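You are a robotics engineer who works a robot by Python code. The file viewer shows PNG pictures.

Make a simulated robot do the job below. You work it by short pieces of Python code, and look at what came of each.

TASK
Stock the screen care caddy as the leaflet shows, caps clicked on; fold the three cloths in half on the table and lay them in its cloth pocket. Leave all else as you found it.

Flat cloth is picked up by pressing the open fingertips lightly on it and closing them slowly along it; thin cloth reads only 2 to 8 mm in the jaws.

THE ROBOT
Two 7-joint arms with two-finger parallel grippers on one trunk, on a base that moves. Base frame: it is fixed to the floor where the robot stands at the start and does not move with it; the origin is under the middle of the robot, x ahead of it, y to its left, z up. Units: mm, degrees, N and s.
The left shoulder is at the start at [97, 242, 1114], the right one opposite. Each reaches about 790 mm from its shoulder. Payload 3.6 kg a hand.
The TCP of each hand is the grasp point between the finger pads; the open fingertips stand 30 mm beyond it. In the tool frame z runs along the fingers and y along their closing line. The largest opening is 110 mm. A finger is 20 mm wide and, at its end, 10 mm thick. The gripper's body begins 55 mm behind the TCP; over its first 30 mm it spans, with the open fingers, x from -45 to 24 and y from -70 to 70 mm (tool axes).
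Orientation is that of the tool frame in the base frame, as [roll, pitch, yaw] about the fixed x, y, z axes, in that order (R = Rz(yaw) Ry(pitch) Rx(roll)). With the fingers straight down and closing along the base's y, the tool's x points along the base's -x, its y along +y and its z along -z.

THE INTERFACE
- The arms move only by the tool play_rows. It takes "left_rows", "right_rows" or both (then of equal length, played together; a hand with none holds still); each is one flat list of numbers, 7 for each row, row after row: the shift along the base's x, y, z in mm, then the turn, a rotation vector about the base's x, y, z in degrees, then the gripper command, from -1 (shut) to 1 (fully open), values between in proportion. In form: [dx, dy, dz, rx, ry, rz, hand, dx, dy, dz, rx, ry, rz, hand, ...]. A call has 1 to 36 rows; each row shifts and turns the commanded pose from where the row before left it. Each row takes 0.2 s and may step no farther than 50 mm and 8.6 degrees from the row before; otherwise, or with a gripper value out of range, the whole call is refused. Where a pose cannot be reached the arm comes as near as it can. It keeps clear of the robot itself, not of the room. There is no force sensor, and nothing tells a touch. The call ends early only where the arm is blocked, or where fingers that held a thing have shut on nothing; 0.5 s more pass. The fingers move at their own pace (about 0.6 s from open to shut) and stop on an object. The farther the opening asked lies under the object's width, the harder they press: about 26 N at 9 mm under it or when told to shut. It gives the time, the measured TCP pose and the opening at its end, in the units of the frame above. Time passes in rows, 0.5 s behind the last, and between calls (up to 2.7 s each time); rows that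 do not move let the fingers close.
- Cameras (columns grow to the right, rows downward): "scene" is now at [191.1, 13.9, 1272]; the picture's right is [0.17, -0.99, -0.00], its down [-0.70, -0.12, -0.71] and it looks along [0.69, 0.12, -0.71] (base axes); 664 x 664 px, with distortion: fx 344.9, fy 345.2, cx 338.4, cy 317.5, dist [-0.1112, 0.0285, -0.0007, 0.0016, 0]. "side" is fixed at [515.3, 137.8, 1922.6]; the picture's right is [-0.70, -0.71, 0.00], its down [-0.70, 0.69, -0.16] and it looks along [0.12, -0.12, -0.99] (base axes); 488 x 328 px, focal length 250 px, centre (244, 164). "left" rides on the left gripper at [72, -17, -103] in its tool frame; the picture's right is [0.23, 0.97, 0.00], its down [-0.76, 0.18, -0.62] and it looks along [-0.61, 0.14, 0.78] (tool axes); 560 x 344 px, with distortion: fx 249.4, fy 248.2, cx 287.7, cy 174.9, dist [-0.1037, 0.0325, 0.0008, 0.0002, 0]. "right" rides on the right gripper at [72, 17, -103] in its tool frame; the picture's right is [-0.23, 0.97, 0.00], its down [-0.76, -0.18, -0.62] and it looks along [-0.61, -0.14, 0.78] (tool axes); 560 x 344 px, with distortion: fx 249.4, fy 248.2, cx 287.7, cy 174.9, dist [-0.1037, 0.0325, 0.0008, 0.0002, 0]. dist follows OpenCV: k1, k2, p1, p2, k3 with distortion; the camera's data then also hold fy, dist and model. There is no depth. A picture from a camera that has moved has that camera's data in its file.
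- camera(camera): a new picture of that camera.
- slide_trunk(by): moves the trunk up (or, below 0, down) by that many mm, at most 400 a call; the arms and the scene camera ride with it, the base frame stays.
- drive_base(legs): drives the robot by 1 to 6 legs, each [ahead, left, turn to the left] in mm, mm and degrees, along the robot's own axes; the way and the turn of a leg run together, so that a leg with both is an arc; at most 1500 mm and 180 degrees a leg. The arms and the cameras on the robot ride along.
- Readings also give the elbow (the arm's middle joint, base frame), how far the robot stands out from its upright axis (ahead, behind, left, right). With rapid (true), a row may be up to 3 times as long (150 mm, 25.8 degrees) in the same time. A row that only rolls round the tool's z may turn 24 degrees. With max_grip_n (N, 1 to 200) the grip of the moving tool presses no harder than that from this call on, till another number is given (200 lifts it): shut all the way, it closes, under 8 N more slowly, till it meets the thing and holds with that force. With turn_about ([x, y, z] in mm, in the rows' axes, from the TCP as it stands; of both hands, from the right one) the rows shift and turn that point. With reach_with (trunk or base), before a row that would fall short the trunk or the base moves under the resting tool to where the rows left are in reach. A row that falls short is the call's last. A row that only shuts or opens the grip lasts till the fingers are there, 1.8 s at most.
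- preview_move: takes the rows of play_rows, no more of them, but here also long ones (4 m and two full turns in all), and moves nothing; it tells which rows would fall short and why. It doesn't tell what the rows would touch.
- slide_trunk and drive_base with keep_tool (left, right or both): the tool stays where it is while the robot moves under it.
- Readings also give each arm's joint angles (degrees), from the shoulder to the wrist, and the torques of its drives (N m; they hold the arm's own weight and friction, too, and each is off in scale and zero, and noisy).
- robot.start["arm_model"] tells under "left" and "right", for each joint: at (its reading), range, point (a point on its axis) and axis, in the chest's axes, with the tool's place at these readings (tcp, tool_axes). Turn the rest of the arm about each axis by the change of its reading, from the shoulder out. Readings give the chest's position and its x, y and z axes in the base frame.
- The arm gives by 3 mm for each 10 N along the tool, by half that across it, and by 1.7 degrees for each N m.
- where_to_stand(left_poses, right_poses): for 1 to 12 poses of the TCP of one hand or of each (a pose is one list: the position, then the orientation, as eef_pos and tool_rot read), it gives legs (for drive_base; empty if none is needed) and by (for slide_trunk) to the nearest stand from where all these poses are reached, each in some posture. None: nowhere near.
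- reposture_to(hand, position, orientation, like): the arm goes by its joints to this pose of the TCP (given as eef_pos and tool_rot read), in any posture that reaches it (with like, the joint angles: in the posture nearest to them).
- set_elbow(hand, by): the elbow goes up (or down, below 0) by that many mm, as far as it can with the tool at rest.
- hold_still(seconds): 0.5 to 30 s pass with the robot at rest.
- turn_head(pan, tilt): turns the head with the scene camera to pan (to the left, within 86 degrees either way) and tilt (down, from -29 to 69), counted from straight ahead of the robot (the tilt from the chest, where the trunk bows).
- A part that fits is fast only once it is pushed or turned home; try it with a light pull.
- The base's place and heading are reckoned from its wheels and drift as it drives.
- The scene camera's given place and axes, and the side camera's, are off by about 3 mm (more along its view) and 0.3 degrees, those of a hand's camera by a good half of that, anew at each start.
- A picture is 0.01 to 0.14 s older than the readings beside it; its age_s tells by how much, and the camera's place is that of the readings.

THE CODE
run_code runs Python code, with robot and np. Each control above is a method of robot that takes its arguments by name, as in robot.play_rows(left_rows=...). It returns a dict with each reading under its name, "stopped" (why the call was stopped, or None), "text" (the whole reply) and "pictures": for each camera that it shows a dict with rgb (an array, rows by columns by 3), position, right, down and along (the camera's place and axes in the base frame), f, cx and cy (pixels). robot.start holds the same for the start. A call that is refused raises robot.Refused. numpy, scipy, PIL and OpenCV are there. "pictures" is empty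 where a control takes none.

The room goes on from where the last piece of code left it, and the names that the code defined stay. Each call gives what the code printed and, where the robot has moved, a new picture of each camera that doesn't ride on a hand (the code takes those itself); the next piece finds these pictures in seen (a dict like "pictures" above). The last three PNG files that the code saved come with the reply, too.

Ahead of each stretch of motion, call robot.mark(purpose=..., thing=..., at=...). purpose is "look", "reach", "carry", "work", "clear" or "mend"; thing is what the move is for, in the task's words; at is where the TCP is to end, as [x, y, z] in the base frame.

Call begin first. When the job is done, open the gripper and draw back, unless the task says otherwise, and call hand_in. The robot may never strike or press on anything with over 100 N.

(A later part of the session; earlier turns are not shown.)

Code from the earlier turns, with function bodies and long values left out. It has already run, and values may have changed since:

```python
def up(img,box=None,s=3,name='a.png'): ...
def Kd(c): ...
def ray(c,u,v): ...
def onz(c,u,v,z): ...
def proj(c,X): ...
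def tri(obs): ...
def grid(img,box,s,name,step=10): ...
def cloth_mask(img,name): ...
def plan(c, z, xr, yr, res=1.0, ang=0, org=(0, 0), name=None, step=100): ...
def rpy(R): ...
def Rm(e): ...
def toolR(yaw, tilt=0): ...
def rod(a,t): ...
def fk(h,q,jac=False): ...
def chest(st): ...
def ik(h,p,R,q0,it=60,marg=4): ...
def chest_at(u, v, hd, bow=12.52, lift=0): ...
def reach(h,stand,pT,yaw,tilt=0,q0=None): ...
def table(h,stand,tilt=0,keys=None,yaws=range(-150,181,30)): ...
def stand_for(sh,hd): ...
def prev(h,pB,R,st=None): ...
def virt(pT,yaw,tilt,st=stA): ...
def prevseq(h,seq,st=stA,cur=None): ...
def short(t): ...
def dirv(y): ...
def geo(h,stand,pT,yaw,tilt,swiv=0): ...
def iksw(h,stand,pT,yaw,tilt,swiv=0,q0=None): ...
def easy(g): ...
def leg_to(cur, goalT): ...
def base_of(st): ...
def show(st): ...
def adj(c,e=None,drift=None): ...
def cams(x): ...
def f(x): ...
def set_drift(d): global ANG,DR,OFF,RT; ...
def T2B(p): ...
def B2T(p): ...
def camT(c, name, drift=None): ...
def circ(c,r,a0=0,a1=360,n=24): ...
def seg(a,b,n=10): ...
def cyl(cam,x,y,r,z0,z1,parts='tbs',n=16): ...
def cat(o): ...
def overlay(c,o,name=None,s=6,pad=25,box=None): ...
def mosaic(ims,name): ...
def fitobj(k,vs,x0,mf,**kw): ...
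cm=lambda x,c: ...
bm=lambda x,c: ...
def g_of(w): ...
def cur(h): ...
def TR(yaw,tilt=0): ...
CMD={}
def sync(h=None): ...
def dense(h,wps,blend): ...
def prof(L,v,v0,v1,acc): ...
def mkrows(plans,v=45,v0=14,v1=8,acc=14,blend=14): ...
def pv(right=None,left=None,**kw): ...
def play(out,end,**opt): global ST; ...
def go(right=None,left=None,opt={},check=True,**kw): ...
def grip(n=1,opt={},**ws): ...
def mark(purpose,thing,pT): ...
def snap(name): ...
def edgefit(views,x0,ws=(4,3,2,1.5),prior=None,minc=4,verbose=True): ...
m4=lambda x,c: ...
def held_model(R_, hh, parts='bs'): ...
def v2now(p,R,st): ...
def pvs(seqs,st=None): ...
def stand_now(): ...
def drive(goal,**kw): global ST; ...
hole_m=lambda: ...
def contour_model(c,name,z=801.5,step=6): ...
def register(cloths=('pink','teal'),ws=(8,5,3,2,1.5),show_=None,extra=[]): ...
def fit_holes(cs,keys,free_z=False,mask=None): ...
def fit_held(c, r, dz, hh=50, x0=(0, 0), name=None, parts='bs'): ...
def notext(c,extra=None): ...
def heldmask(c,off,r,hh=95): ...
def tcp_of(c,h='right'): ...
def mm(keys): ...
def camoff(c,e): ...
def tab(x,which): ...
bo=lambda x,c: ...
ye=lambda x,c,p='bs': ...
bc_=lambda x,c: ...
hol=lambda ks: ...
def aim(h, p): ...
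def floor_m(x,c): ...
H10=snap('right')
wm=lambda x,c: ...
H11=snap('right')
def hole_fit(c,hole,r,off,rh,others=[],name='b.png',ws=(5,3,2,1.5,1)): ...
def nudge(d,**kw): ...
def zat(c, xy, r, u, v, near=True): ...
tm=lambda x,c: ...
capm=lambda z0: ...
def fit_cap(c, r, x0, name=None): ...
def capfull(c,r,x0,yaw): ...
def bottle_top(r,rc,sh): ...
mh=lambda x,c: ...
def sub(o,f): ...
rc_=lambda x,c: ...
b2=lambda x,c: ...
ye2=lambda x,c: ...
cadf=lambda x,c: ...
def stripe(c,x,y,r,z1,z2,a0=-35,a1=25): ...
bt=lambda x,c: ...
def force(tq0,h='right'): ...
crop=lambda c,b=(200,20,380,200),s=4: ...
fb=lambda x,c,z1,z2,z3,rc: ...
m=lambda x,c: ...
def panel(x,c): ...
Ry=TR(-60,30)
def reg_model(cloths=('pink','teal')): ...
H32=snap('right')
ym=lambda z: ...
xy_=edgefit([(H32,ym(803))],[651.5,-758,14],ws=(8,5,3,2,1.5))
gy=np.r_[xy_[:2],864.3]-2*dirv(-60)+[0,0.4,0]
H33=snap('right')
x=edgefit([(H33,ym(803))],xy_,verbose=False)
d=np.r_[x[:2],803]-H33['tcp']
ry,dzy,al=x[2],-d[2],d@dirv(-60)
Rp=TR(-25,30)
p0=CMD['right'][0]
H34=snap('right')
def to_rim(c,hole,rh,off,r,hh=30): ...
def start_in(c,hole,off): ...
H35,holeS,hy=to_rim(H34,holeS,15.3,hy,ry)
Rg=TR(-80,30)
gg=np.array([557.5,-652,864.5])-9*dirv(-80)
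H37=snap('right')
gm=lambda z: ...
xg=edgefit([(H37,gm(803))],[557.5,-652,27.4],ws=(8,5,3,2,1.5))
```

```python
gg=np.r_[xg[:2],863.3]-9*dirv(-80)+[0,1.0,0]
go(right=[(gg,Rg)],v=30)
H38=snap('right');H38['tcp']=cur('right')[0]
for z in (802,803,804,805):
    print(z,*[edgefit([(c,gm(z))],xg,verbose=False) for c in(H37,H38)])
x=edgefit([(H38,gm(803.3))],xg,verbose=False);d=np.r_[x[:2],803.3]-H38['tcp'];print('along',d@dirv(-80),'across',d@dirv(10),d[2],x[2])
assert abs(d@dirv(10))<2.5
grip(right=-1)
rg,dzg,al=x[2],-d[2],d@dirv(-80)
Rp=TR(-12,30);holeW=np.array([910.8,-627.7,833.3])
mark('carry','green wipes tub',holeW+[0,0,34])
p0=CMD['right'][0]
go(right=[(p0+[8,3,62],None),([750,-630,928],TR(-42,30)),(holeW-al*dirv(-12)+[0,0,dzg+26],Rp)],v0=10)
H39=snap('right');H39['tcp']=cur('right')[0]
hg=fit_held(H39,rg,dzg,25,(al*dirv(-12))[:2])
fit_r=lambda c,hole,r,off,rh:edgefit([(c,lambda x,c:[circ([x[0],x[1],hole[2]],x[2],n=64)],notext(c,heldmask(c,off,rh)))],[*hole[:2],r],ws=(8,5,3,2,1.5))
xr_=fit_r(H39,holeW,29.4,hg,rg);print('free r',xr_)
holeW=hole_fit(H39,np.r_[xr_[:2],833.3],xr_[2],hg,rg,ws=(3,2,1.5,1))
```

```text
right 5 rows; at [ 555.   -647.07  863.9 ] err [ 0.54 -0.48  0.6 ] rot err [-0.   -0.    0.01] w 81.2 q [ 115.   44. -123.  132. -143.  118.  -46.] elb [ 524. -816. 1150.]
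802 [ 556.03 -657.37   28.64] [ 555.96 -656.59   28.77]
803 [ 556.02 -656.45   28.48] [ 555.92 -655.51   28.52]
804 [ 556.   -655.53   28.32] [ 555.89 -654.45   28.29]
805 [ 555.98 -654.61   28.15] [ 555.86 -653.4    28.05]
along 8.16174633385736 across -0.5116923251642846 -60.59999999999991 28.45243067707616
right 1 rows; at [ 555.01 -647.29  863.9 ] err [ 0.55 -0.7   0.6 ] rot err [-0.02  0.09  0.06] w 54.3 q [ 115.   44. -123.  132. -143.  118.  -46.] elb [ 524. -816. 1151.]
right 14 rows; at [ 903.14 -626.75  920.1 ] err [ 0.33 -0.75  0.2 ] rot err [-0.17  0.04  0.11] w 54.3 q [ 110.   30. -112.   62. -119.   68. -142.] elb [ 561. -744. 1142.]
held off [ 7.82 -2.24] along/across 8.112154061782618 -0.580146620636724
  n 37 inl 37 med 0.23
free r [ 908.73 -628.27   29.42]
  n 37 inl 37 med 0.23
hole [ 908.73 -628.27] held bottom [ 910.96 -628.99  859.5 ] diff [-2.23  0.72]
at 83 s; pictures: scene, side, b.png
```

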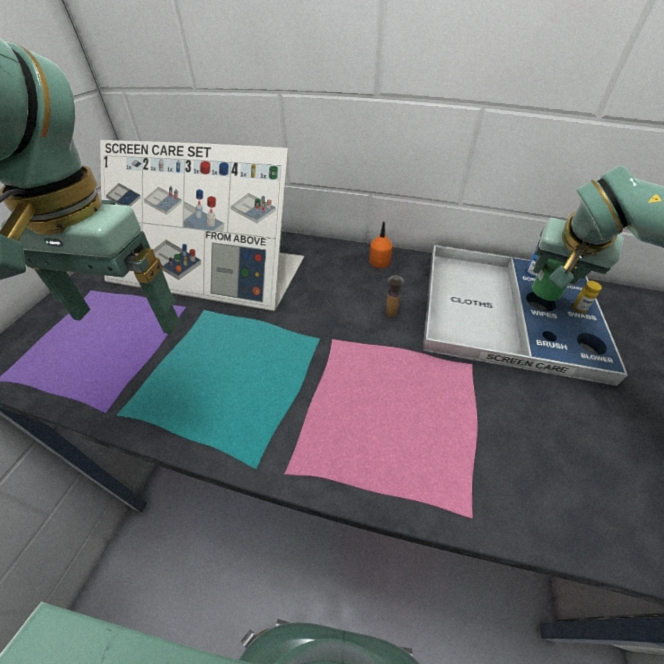

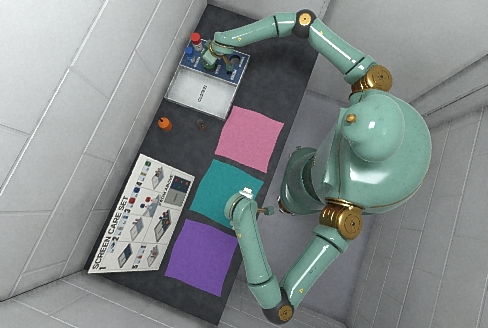

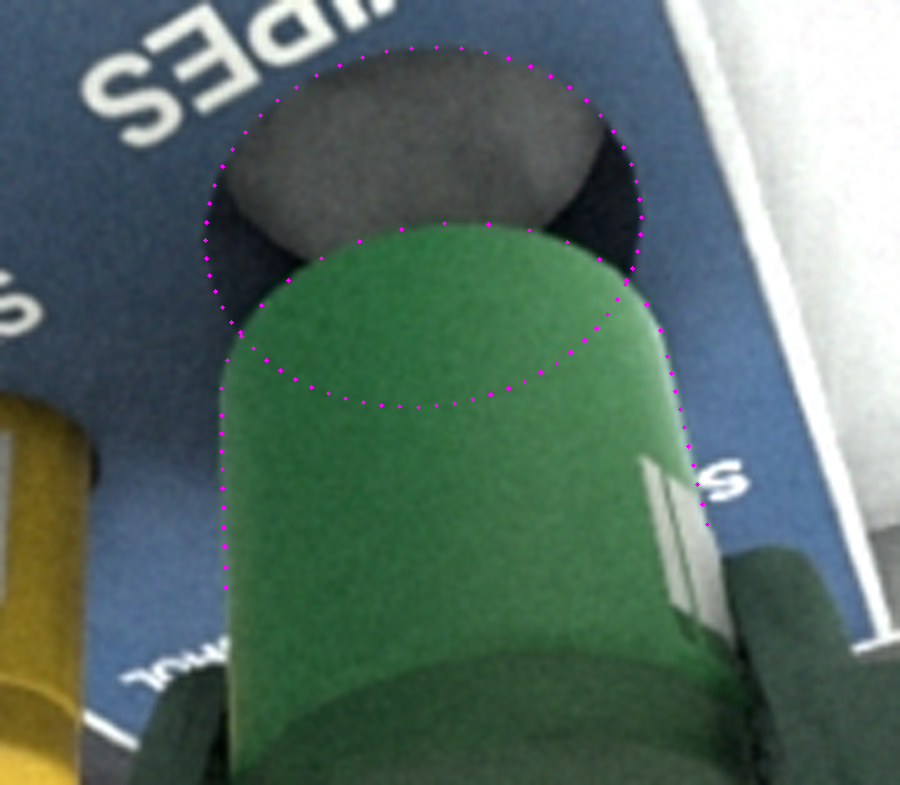

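```python
rg=28.22;hg=fit_held(H39,rg,59.6,25,hg[:2])
H40,holeW,hg=to_rim(H39,holeW,29.42,hg,rg,25)
H41=start_in(H40,holeW,hg)
```

```text
held off [ 6.82 -1.89] along/across 7.0653296507182395 -0.44620151525302293
right 3 rows; at [ 901.89 -626.11  896.8 ] err [ 0.12 -0.43  0.1 ] rot err [-0.25  0.05  0.06] w 54.3 q [ 108.   30. -113.   62. -120.   66. -140.] elb [ 562. -743. 1130.]
held off [ 6.69 -1.88] along/across 6.933602911336066 -0.45665154353046156
  n 24 inl 24 med 0.15
hole [ 909.2  -628.24] held bottom [ 908.58 -627.99  837.2 ] diff [ 0.62 -0.25]
right 3 rows; at [ 902.16 -626.01  886.  ] err [-0.11 -0.13  0.3 ] rot err [-0.17  0.04  0.11] w 54.3 q [ 107.   29. -113.   61. -120.   65. -140.] elb [ 564. -741. 1124.]
at 85 s; pictures: scene, side, a.png, b.png
```

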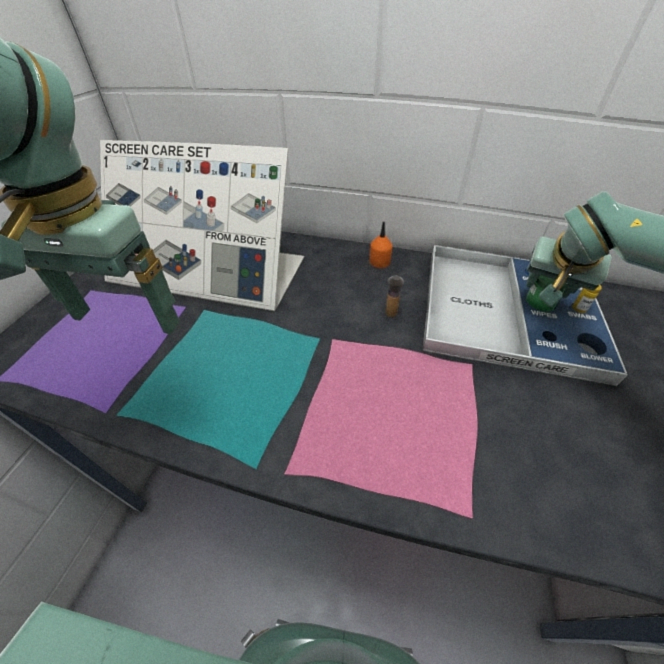

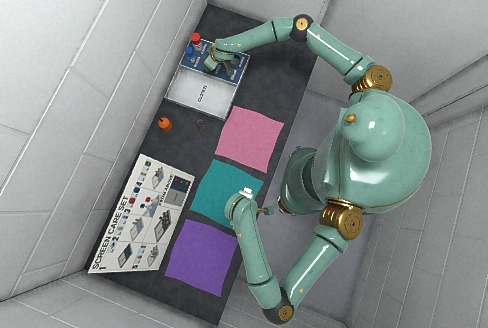

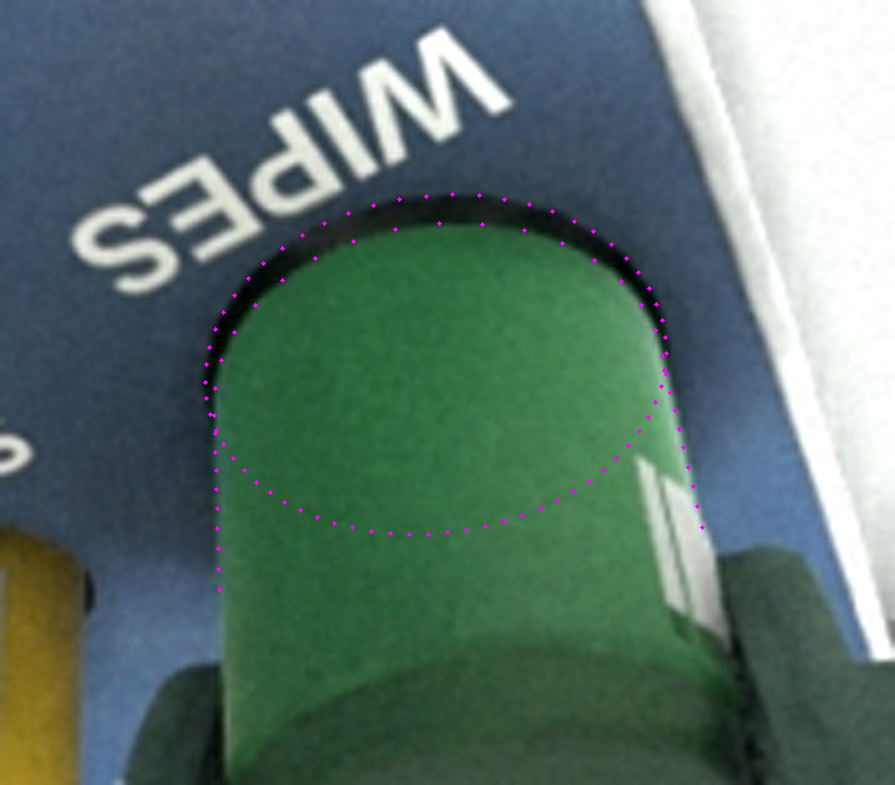

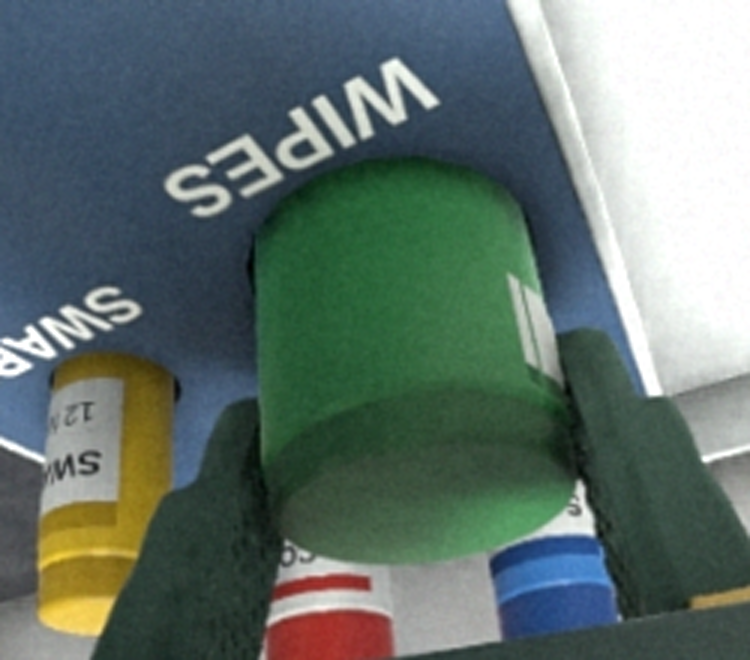

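```python
nudge(np.array([0,0,-18.2]),v=9,v0=8,v1=4)
mark('clear','green wipes tub',CMD['right'][0]-70*Rp[:,2])
grip(right=g_of(68))
Gs=(249,-310,5.4)
Rb=TR(0,35);gb=np.array([995,-296,863.])-12*dirv(0)
R5=TR(-45,35);Rbr=TR(-15,35);R6=TR(-35,35);gbr=np.array([833,-347,863.])-14*dirv(-15)
hbl=np.array([815,-705,868])-12*dirv(-45);hbr=np.array([815,-630,868])-14*dirv(-35)
s=[(CMD['right'][0]-70*Rp[:,2],Rp,None),(gb-100*Rb[:,2],Rb),(gb,Rb),(gb+[-10,0,100],Rb),(hbl+[0,0,90],R5),(hbl,R5),(hbl-100*R5[:,2],R5),(gbr-90*Rbr[:,2],Rbr),(gbr,Rbr),(gbr+[0,0,70],Rbr),(hbr+[0,0,60],R6),(hbr,R6)]
print(pvs({'right':s},Gs))
for p,y in((gb,0),(hbl,-45),(gbr,-15),(hbr,-35)):
    q=geo('right',Gs,p,y,35);print(np.array([q['d'],q['ab'],q['bend']]).round())
def prof_of(c,xy,z0,pts):
    out=[]
    for u,v in pts:
        o,d=ray(c,u,v);t=(xy-o[:2])@d[:2]/(d[:2]@d[:2]);X=o+t*d;out.append((round(X[2]-z0,1),round(np.linalg.norm(X[:2]-xy),1)))
    return out
xb_=edgefit([(c,lambda x,c:cyl(c,x[0],x[1],x[2],803.3,845,'bs',20)) for c in(H10,H11)],[829,-348,11.2],ws=(6,4,2,1.5));print('brush',xb_)
print(prof_of(H10,xb_[:2],803.3,[(195,122),(194,131),(196.5,150),(166,149)]),prof_of(H11,xb_[:2],803.3,[(164,192),(163,209),(122,236)]))
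xl_=edgefit([(H10,lambda x,c:cyl(c,x[0],x[1],x[2],803.3,845,'bs',20))],[990,-298,24],ws=(6,4,2,1.5));print('blower',xl_)
print(prof_of(H10,xl_[:2],803.3,[(272,171),(242,173),(264,186),(260,208)]))
```

```text
right 3 rows; at [ 903.18 -626.66  868.1 ] err [ 0.92 -0.78  0.6 ] rot err [-0.17  0.04  0.11] w 54.3 q [ 105.   29. -113.   60. -121.   63. -139.] elb [ 564. -738. 1114.]
right 1 rows; at [ 902.22 -625.6   867.  ] err [-0.04  0.28 -0.5 ] rot err [-0.17  0.04  0.11] w 68.2 q [ 105.   29. -113.   60. -121.   63. -138.] elb [ 565. -738. 1113.]
ok
[570.  -2.  58.]
[380.  65.  82.]
[424.  16.  87.]
[358.  59.  83.]
  n 88 inl 87 med 0.17
brush [ 827.99 -348.22   11.49]
[(np.float64(45.1), np.float64(12.1)), (np.float64(56.0), np.float64(11.5)), (np.float64(77.8), np.float64(14.5)), (np.float64(79.1), np.float64(13.2))] [(np.float64(47.7), np.float64(11.1)), (np.float64(60.7), np.float64(11.2)), (np.float64(80.1), np.float64(13.1))]
  n 44 inl 44 med 0.11
blower [ 989.8  -294.94   24.28]
[(np.float64(42.0), np.float64(24.5)), (np.float64(41.4), np.float64(23.4)), (np.float64(66.0), np.float64(9.6)), (np.float64(100.9), np.float64(0.6))]
at 87 s; pictures: scene, side
```

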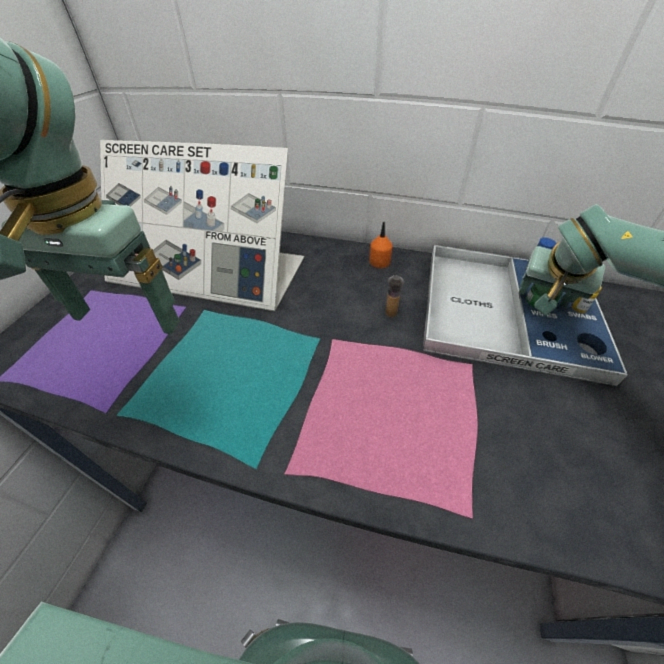

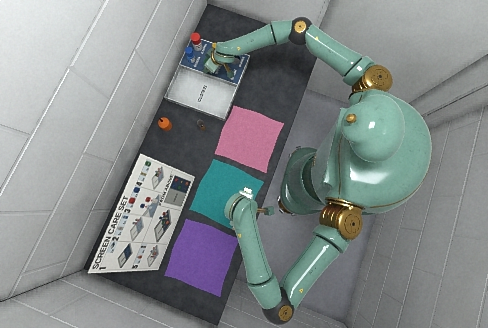

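```python
gb=np.array([993,-296,859.3])-12*dirv(0)
mark('reach','orange blower',gb)
pre=gb-95*Rb[:,2]
p_,R_=v2now(pre+[-15,0,22],Rb,Gs)
go(right=[(CMD['right'][0]-85*Rp[:,2],None),(p_,R_,g_of(76))])
drive(Gs)
OPEN=['h_brush','h_blow']
S5=register(show_='a.png')
go(right=[(pre,Rb)],v=25)
H42=snap('right')
blm=lambda z:(lambda x,c:cyl(c,x[0],x[1],x[2],z,z+41,'bs',28))
xl=edgefit([(H42,blm(803.3))],[993,-296,24.3],ws=(9,6,3,2,1.5));print(xl)
overlay(H42,blm(803.3)(xl,H42),'b.png',2.5,box=(0,0,560,344))
```

```text
right 10 rows; at [ 810.16 -392.97  959.6 ] err [ 0.22 -0.06  0.48] rot err [-0.    0.1   0.19] w 75.3 q [ 116.   12. -110.   80. -131.   78. -121.] elb [ 573. -646. 1179.]
leg [110.39  88.08   0.  ] stopped None stand [ 247.95 -309.51    5.62] R [ 911.04 -293.78  959.6 ] L [ 624.53   24.33 1039.6 ]
  n 292 inl 238 med 0.36
drift step [ 0.12 -0.32 -0.15] stand [ 247.93 -309.86    5.47]
right 3 rows; at [ 926.37 -296.7   936.9 ] err [-0.14 -0.7  -0.22] rot err [0.08 0.1  0.32] w 75.3 q [ 113.   10. -111.   75. -131.   75. -122.] elb [ 677. -542. 1161.]
  n 60 inl 60 med 0.09
[ 989.39 -294.84   24.51]
at 93 s; pictures: scene, side, a.png, b.png
```

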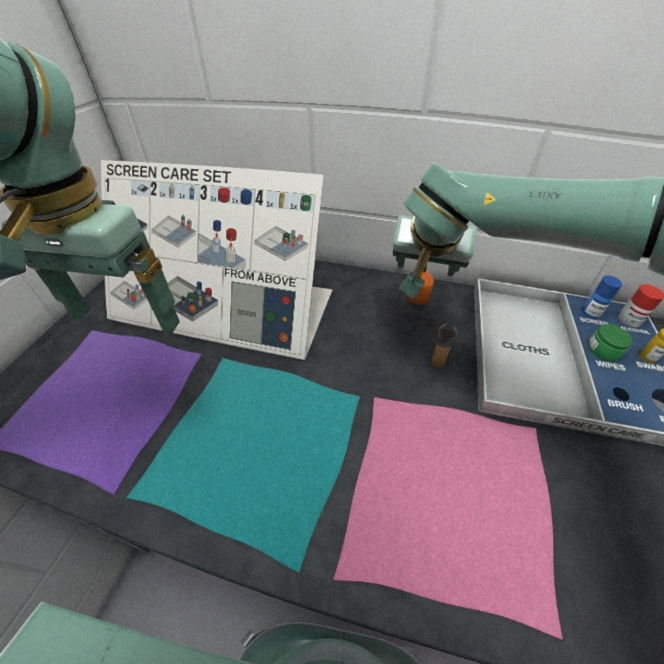

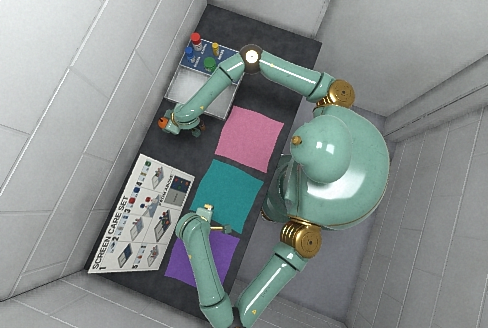

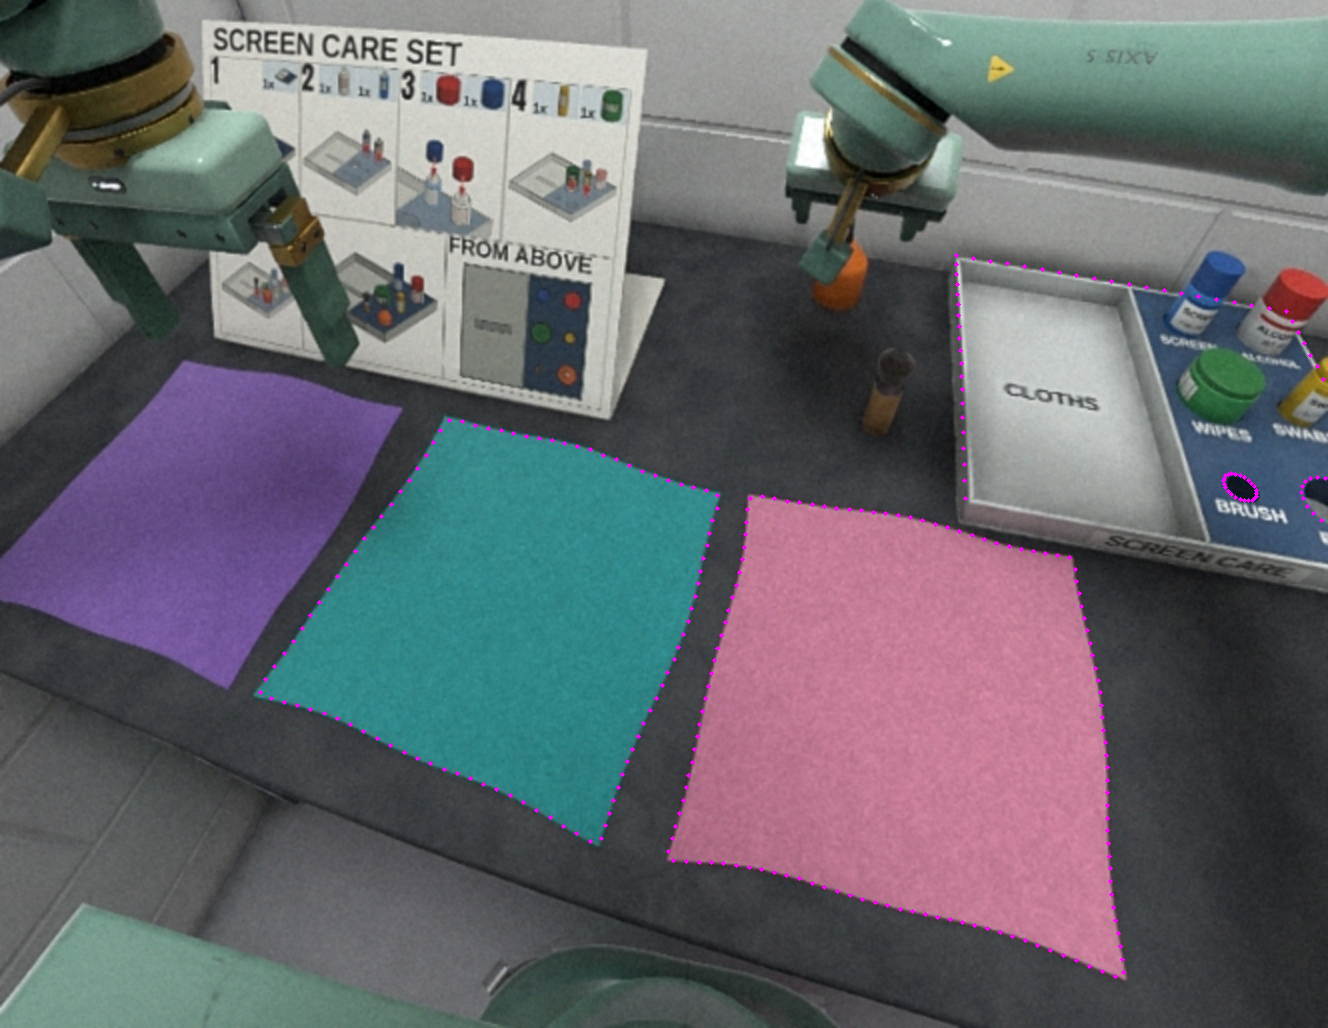

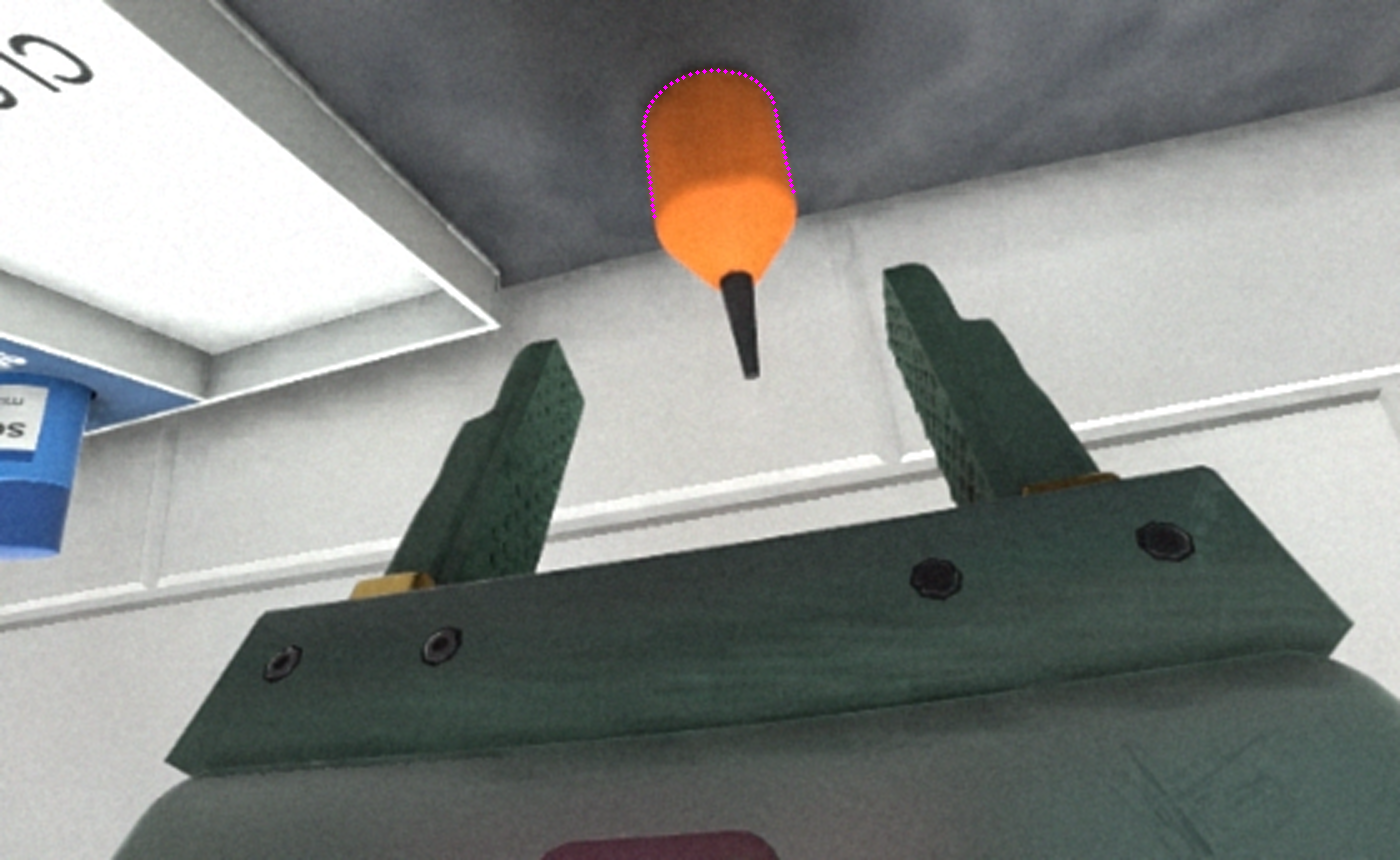

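```python
gb=np.r_[xl[:2],859.3]-12*dirv(0)+[0,0.4,0]
go(right=[(gb,Rb)],v=35)
H43=snap('right');H43['tcp']=cur('right')[0]
for z in (802,803,804,805):
    print(z,*[edgefit([(c,blm(z))],xl,verbose=False) for c in(H42,H43)])
x=edgefit([(H43,blm(803.3))],xl,verbose=False);d=np.r_[x[:2],803.3]-H43['tcp'];print('along',d@dirv(0),'across',d@dirv(90),d[2],x[2])
assert abs(d@dirv(90))<2.5
grip(right=-1)
H44=snap('right')
rl,dzl,al=x[2],-d[2],d@dirv(0)
Rp=TR(-45,35);holeL=np.array([816,-706,833.3])
mark('carry','orange blower',holeL+[0,0,31])
p0=CMD['right'][0]
go(right=[(p0+[-6,-4,75],None),([870,-520,940],TR(-25,35)),(holeL-al*dirv(-45)+[0,0,dzl+26],Rp)],v0=10)
H45=snap('right');H45['tcp']=cur('right')[0]
hl=fit_held(H45,rl,dzl,25,(al*dirv(-45))[:2])
xr_=fit_r(H45,holeL,25.8,hl,rl);print('free r',xr_)
holeL=hole_fit(H45,np.r_[xr_[:2],833.3],xr_[2],hl,rl,ws=(3,2,1.5,1))
mosaic([crop(c,(200,20,380,220),2.6) for c in(H43,H44,H45)],'a.png')
```

```text
right 5 rows; at [ 977.46 -294.8   858.8 ] err [ 0.08 -0.36 -0.5 ] rot err [ 0.25  0.2  -0.07] w 75.3 q [ 101.    2. -111.   51. -129.   64. -130.] elb [ 677. -497. 1094.]
802 [ 990.72 -294.94   24.7 ] [ 992.25 -293.5    24.84]
803 [ 989.69 -294.86   24.55] [ 990.95 -293.36   24.6 ]
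804 [ 988.68 -294.79   24.42] [ 989.65 -293.21   24.36]
805 [ 987.65 -294.71   24.28] [ 988.34 -293.06   24.12]
along 13.09491503873926 across 1.4904699324469002 -55.5 24.532361713396334
right 1 rows; at [ 977.1  -295.41  859.5 ] err [-0.29 -0.97  0.2 ] rot err [ 0.    0.2  -0.14] w 46.3 q [ 101.    2. -111.   51. -129.   64. -130.] elb [ 677. -497. 1095.]
right 15 rows; at [ 807.7  -697.27  915.1 ] err [ 0.96 -0.53  0.3 ] rot err [-0.01 -0.13 -0.18] w 46.3 q [ 129.   67. -130.  115. -151.   92. -104.] elb [ 528. -808. 1159.]
held off [ 9.83 -8.78] along/across 13.155385737272223 0.7844372610830138
  n 41 inl 40 med 0.14
free r [ 815.86 -707.57   25.92]
  n 41 inl 41 med 0.14
hole [ 815.86 -707.58] held bottom [ 817.53 -706.05  859.6 ] diff [-1.67 -1.53]
at 99 s; pictures: scene, side, b.png, a.png
```

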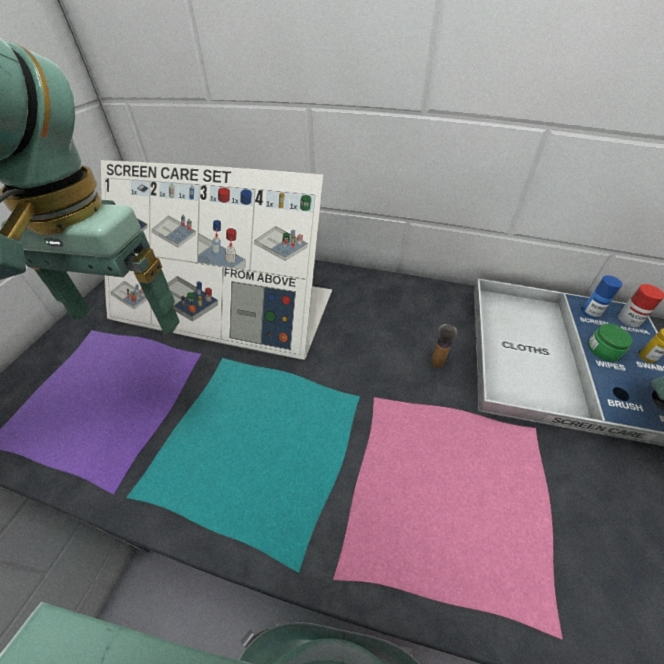

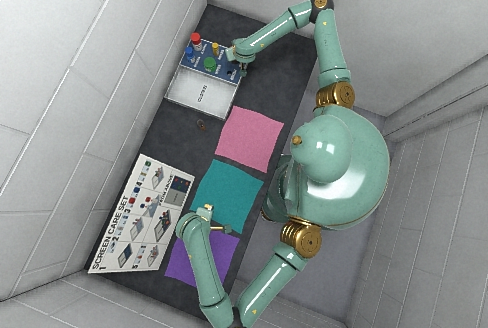

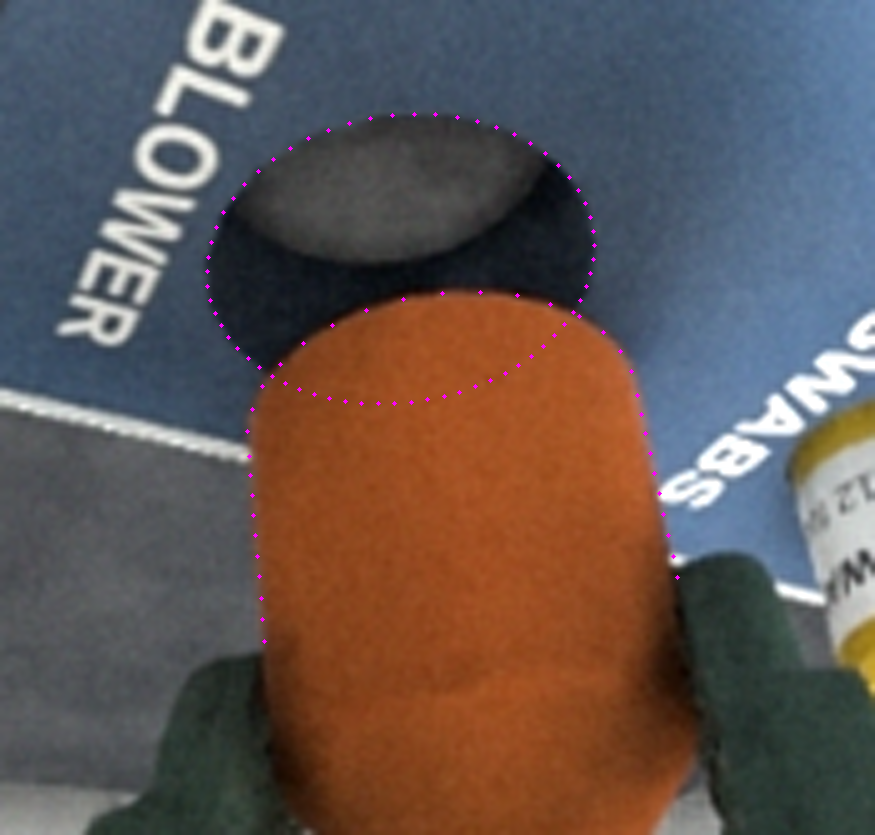

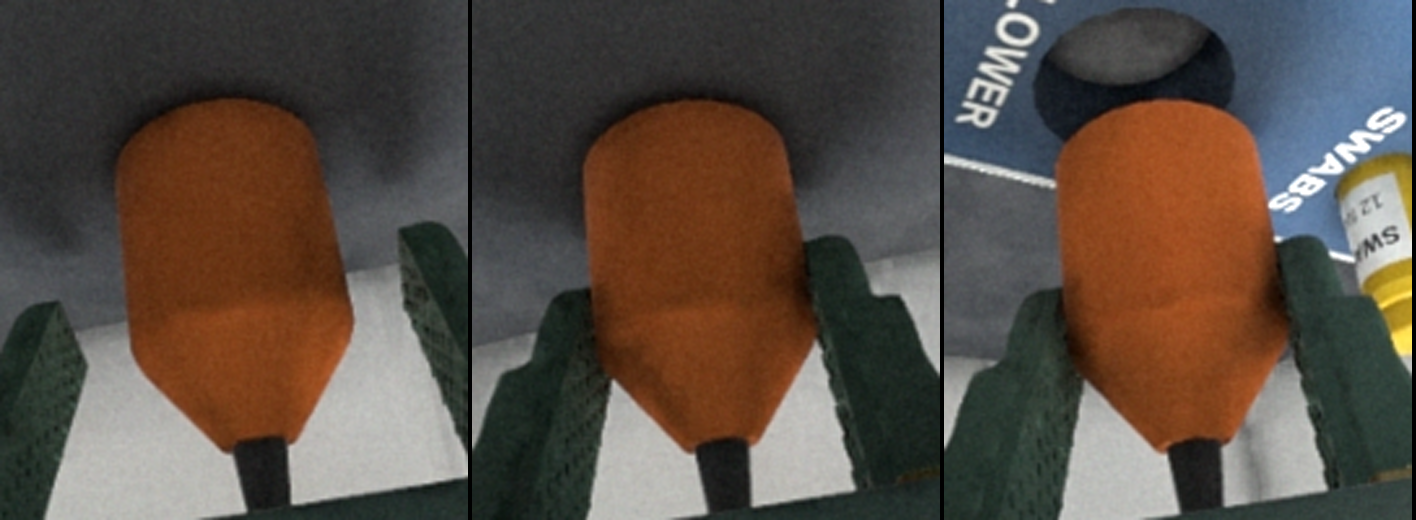

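```python
rl=24.6;hl=fit_held(H45,rl,56.0,25,hl[:2])
H46,holeL,hl=to_rim(H45,holeL,25.92,hl,rl,25)
H47=start_in(H46,holeL,hl)
```

```text
held off [10.18 -9.24] along/across 13.727539756328463 0.7089275429933264
right 3 rows; at [ 805.54 -697.98  893.  ] err [ 0.52 -0.33  0.  ] rot err [ 0.04 -0.19 -0.12] w 46.3 q [ 125.   67. -130.  114. -153.   90. -100.] elb [ 531. -807. 1151.]
held off [10.09 -9.39] along/across 13.775087502548706 0.5280492817410422
  n 28 inl 28 med 0.12
hole [ 816.12 -707.71] held bottom [ 815.64 -707.37  837.  ] diff [ 0.49 -0.34]
right 3 rows; at [ 806.55 -698.41  881.5 ] err [ 1.14 -0.49 -0.5 ] rot err [ 0.04 -0.19 -0.12] w 46.3 q [ 124.   67. -130.  114. -153.   88.  -99.] elb [ 534. -805. 1148.]
at 101 s; pictures: scene, side, a.png, b.png
```

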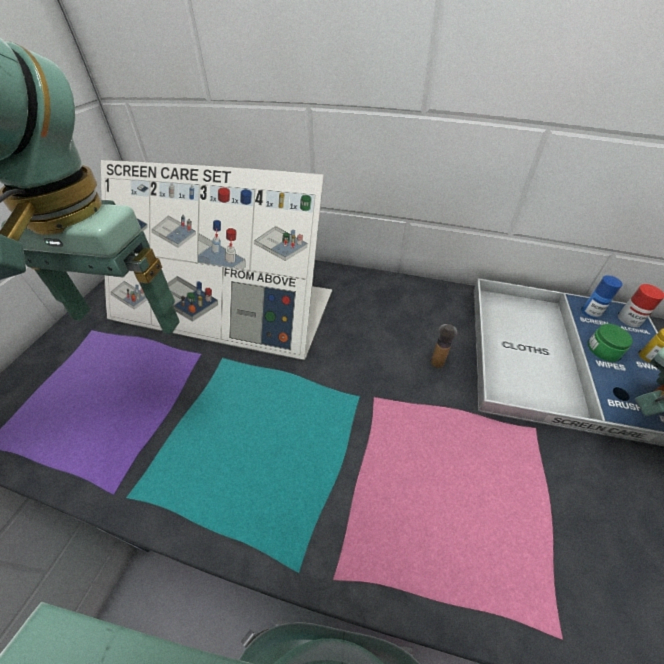

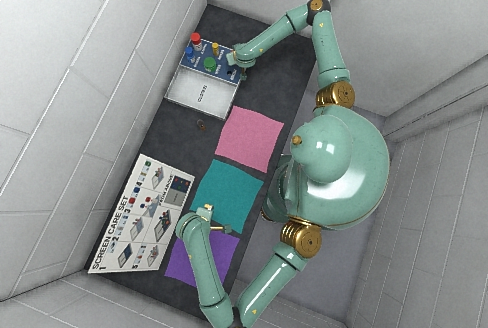

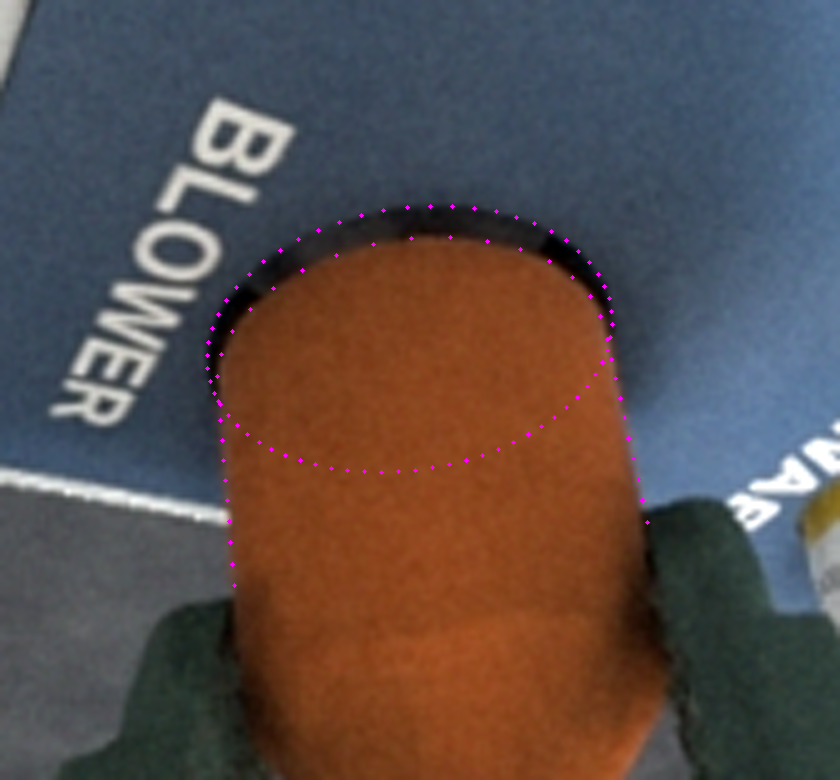

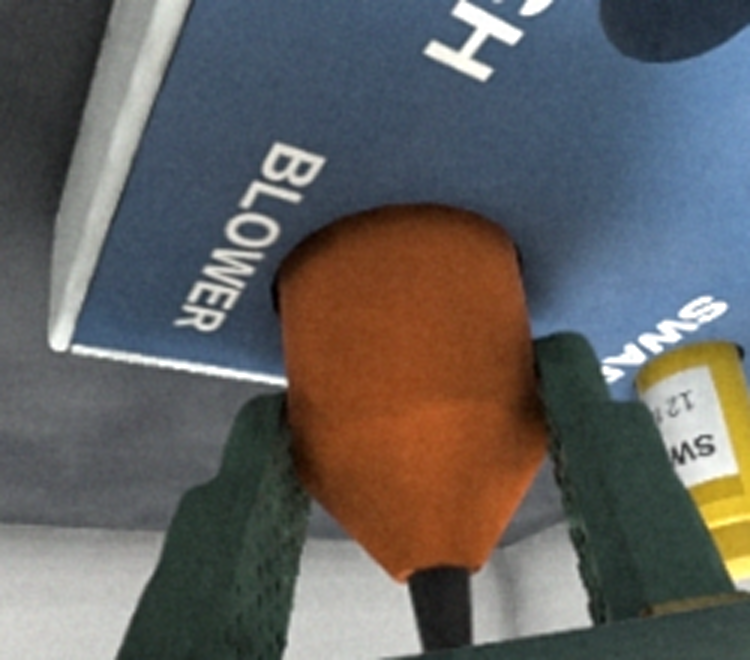

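```python
nudge(np.array([-0.2,0,-17.0]),v=9,v0=8,v1=4)
mark('clear','orange blower',CMD['right'][0]-95*Rp[:,2])
grip(right=g_of(62))
H48=snap('right')
Rbr=TR(-15,35);gbr=np.array([830,-348,861.5])-14*dirv(-15)
mark('reach','brush',gbr)
go(right=[(CMD['right'][0]-100*Rp[:,2],None),(gbr-90*Rbr[:,2],Rbr,g_of(56))])
H49=snap('right')
brm=lambda z:(lambda x,c:cyl(c,x[0],x[1],x[2],z,z+46,'bs',24))
xq=edgefit([(H49,brm(803.3))],[830,-348,11.4],ws=(7,5,3,2,1.5));print(xq)
overlay(H49,brm(803.3)(xq,H49),'b.png',2.5,box=(0,0,560,344));up(H48,(150,0,400,220),2.5,'a.png')
```

```text
right 3 rows; at [ 806.27 -698.07  864.3 ] err [ 1.05 -0.15 -0.7 ] rot err [ 0.04 -0.19 -0.12] w 46.3 q [ 121.   66. -130.  113. -154.   87.  -96.] elb [ 538. -803. 1142.]
right 1 rows; at [ 805.74 -698.28  864.8 ] err [ 0.53 -0.36 -0.2 ] rot err [ 0.04 -0.19 -0.12] w 62.3 q [ 121.   66. -130.  113. -154.   87.  -96.] elb [ 538. -803. 1142.]
right 13 rows; at [ 767.98 -330.77  935.1 ] err [ 1.37  0.25 -0.12] rot err [ 0.05  0.19 -0.24] w 56.3 q [ 120.   16. -113.  113. -143.  100.  -90.] elb [ 668. -572. 1198.]
  n 52 inl 52 med 0.12
[ 827.35 -349.5    11.44]
at 106 s; pictures: scene, side, b.png, a.png
```

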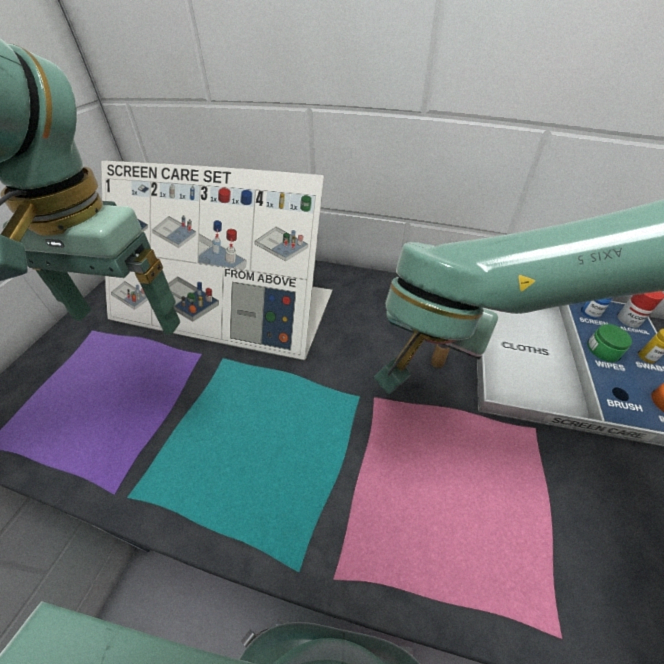

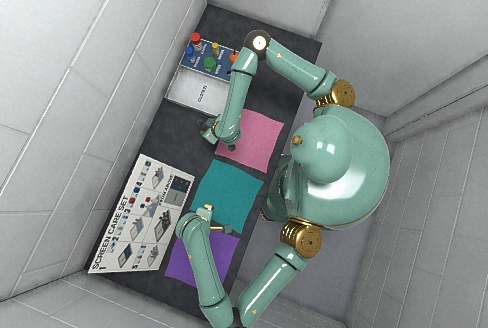

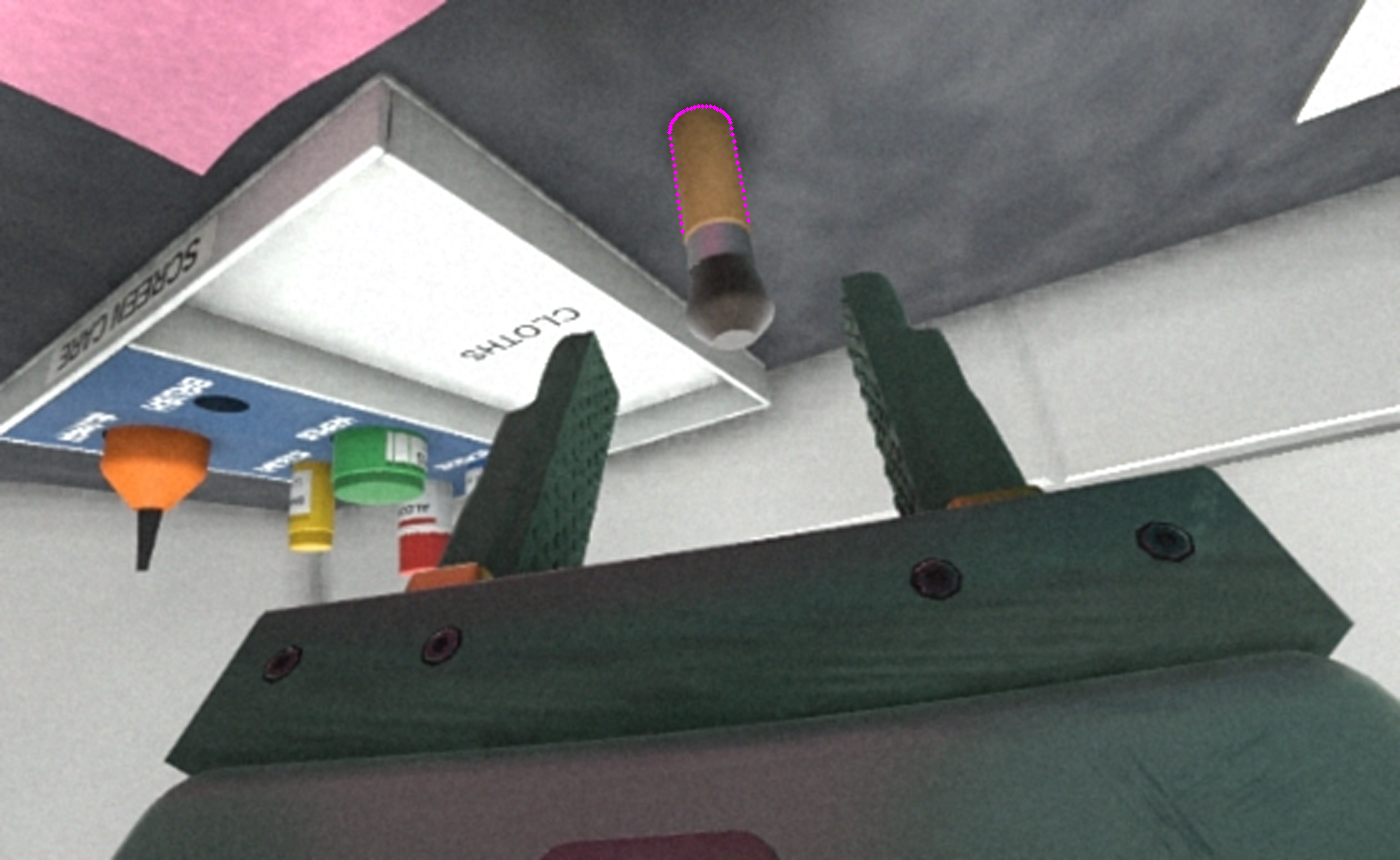

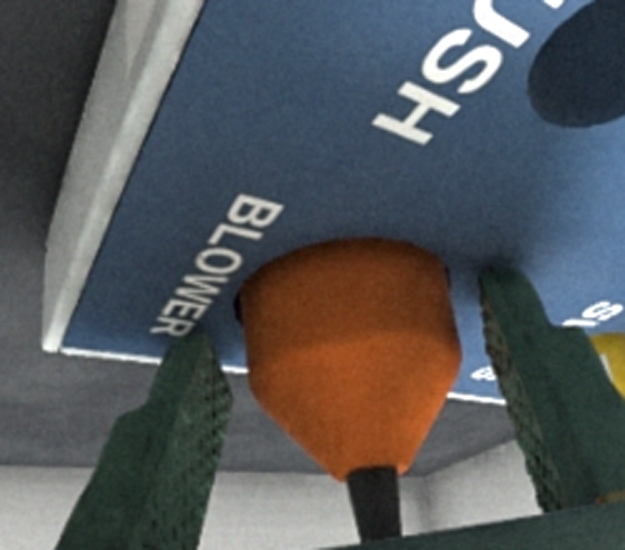

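```python
gbr=np.r_[xq[:2],861.7]-13*dirv(-15)+[-0.3,0.6,0]
go(right=[(gbr,Rbr)],v=35)
H50=snap('right');H50['tcp']=cur('right')[0]
for z in (802,803,804,805):
    print(z,*[edgefit([(c,brm(z))],xq,verbose=False) for c in(H49,H50)])
x=edgefit([(H50,brm(803.3))],xq,verbose=False);d=np.r_[x[:2],803.3]-H50['tcp'];print('along',d@dirv(-15),'across',d@dirv(75),d[2],x[2])
assert abs(d@dirv(75))<1.8
grip(right=-1)
H51=snap('right')
rq,dzq,al=x[2],-d[2],d@dirv(-15)
Rp=TR(-35,35);holeQ=np.array([814.5,-632.5,833.3])
mark('carry','brush',holeQ+[0,0,32])
p0=CMD['right'][0]
go(right=[(p0+[0,-4,62],None),(holeQ-al*dirv(-35)+[0,0,dzq+24],Rp)],v0=10)
H52=snap('right');H52['tcp']=cur('right')[0]
hq=fit_held(H52,rq,dzq,30,(al*dirv(-35))[:2])
xr_=fit_r(H52,holeQ,12.8,hq,rq);print('free r',xr_)
holeQ=hole_fit(H52,np.r_[xr_[:2],833.3],xr_[2],hq,rq,ws=(3,2,1.5,1))
mosaic([crop(c,(200,20,380,220),2.6) for c in(H50,H51,H52)],'a.png')
```

```text
right 5 rows; at [ 816.33 -345.65  861.4 ] err [ 1.83 -0.12 -0.3 ] rot err [ 0.16  0.27 -0.18] w 56.3 q [ 110.   17. -117.  102. -150.   92.  -91.] elb [ 678. -577. 1141.]
802 [ 828.59 -349.98   11.52] [ 828.68 -348.51   11.34]
803 [ 827.64 -349.61   11.46] [ 827.49 -348.04   11.23]
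804 [ 826.68 -349.23   11.39] [ 826.32 -347.58   11.12]
805 [ 825.71 -348.86   11.32] [ 825.14 -347.1    11.01]
along 11.025367421583296 across 0.6208925625806825 -58.10000000000002 11.19664417430025
right 1 rows; at [ 815.49 -345.83  861.8 ] err [ 0.99 -0.3   0.1 ] rot err [ 0.13  0.17 -0.18] w 21.4 q [ 110.   17. -117.  103. -150.   92.  -91.] elb [ 677. -578. 1142.]
right 11 rows; at [ 806.81 -626.59  915.  ] err [ 1.34 -0.41 -0.4 ] rot err [ 0.13 -0.09  0.18] w 21.4 q [ 126.   61. -127.  120. -151.   92. -102.] elb [ 556. -786. 1166.]
held off [ 9.8  -6.31] along/across 11.645293891941373 0.41509346888942683
  n 64 inl 64 med 0.07
free r [ 813.64 -633.07   12.76]
  n 64 inl 64 med 0.07
hole [ 813.64 -633.07] held bottom [ 816.61 -632.9   856.9 ] diff [-2.97 -0.17]
at 111 s; pictures: scene, side, b.png, a.png
```

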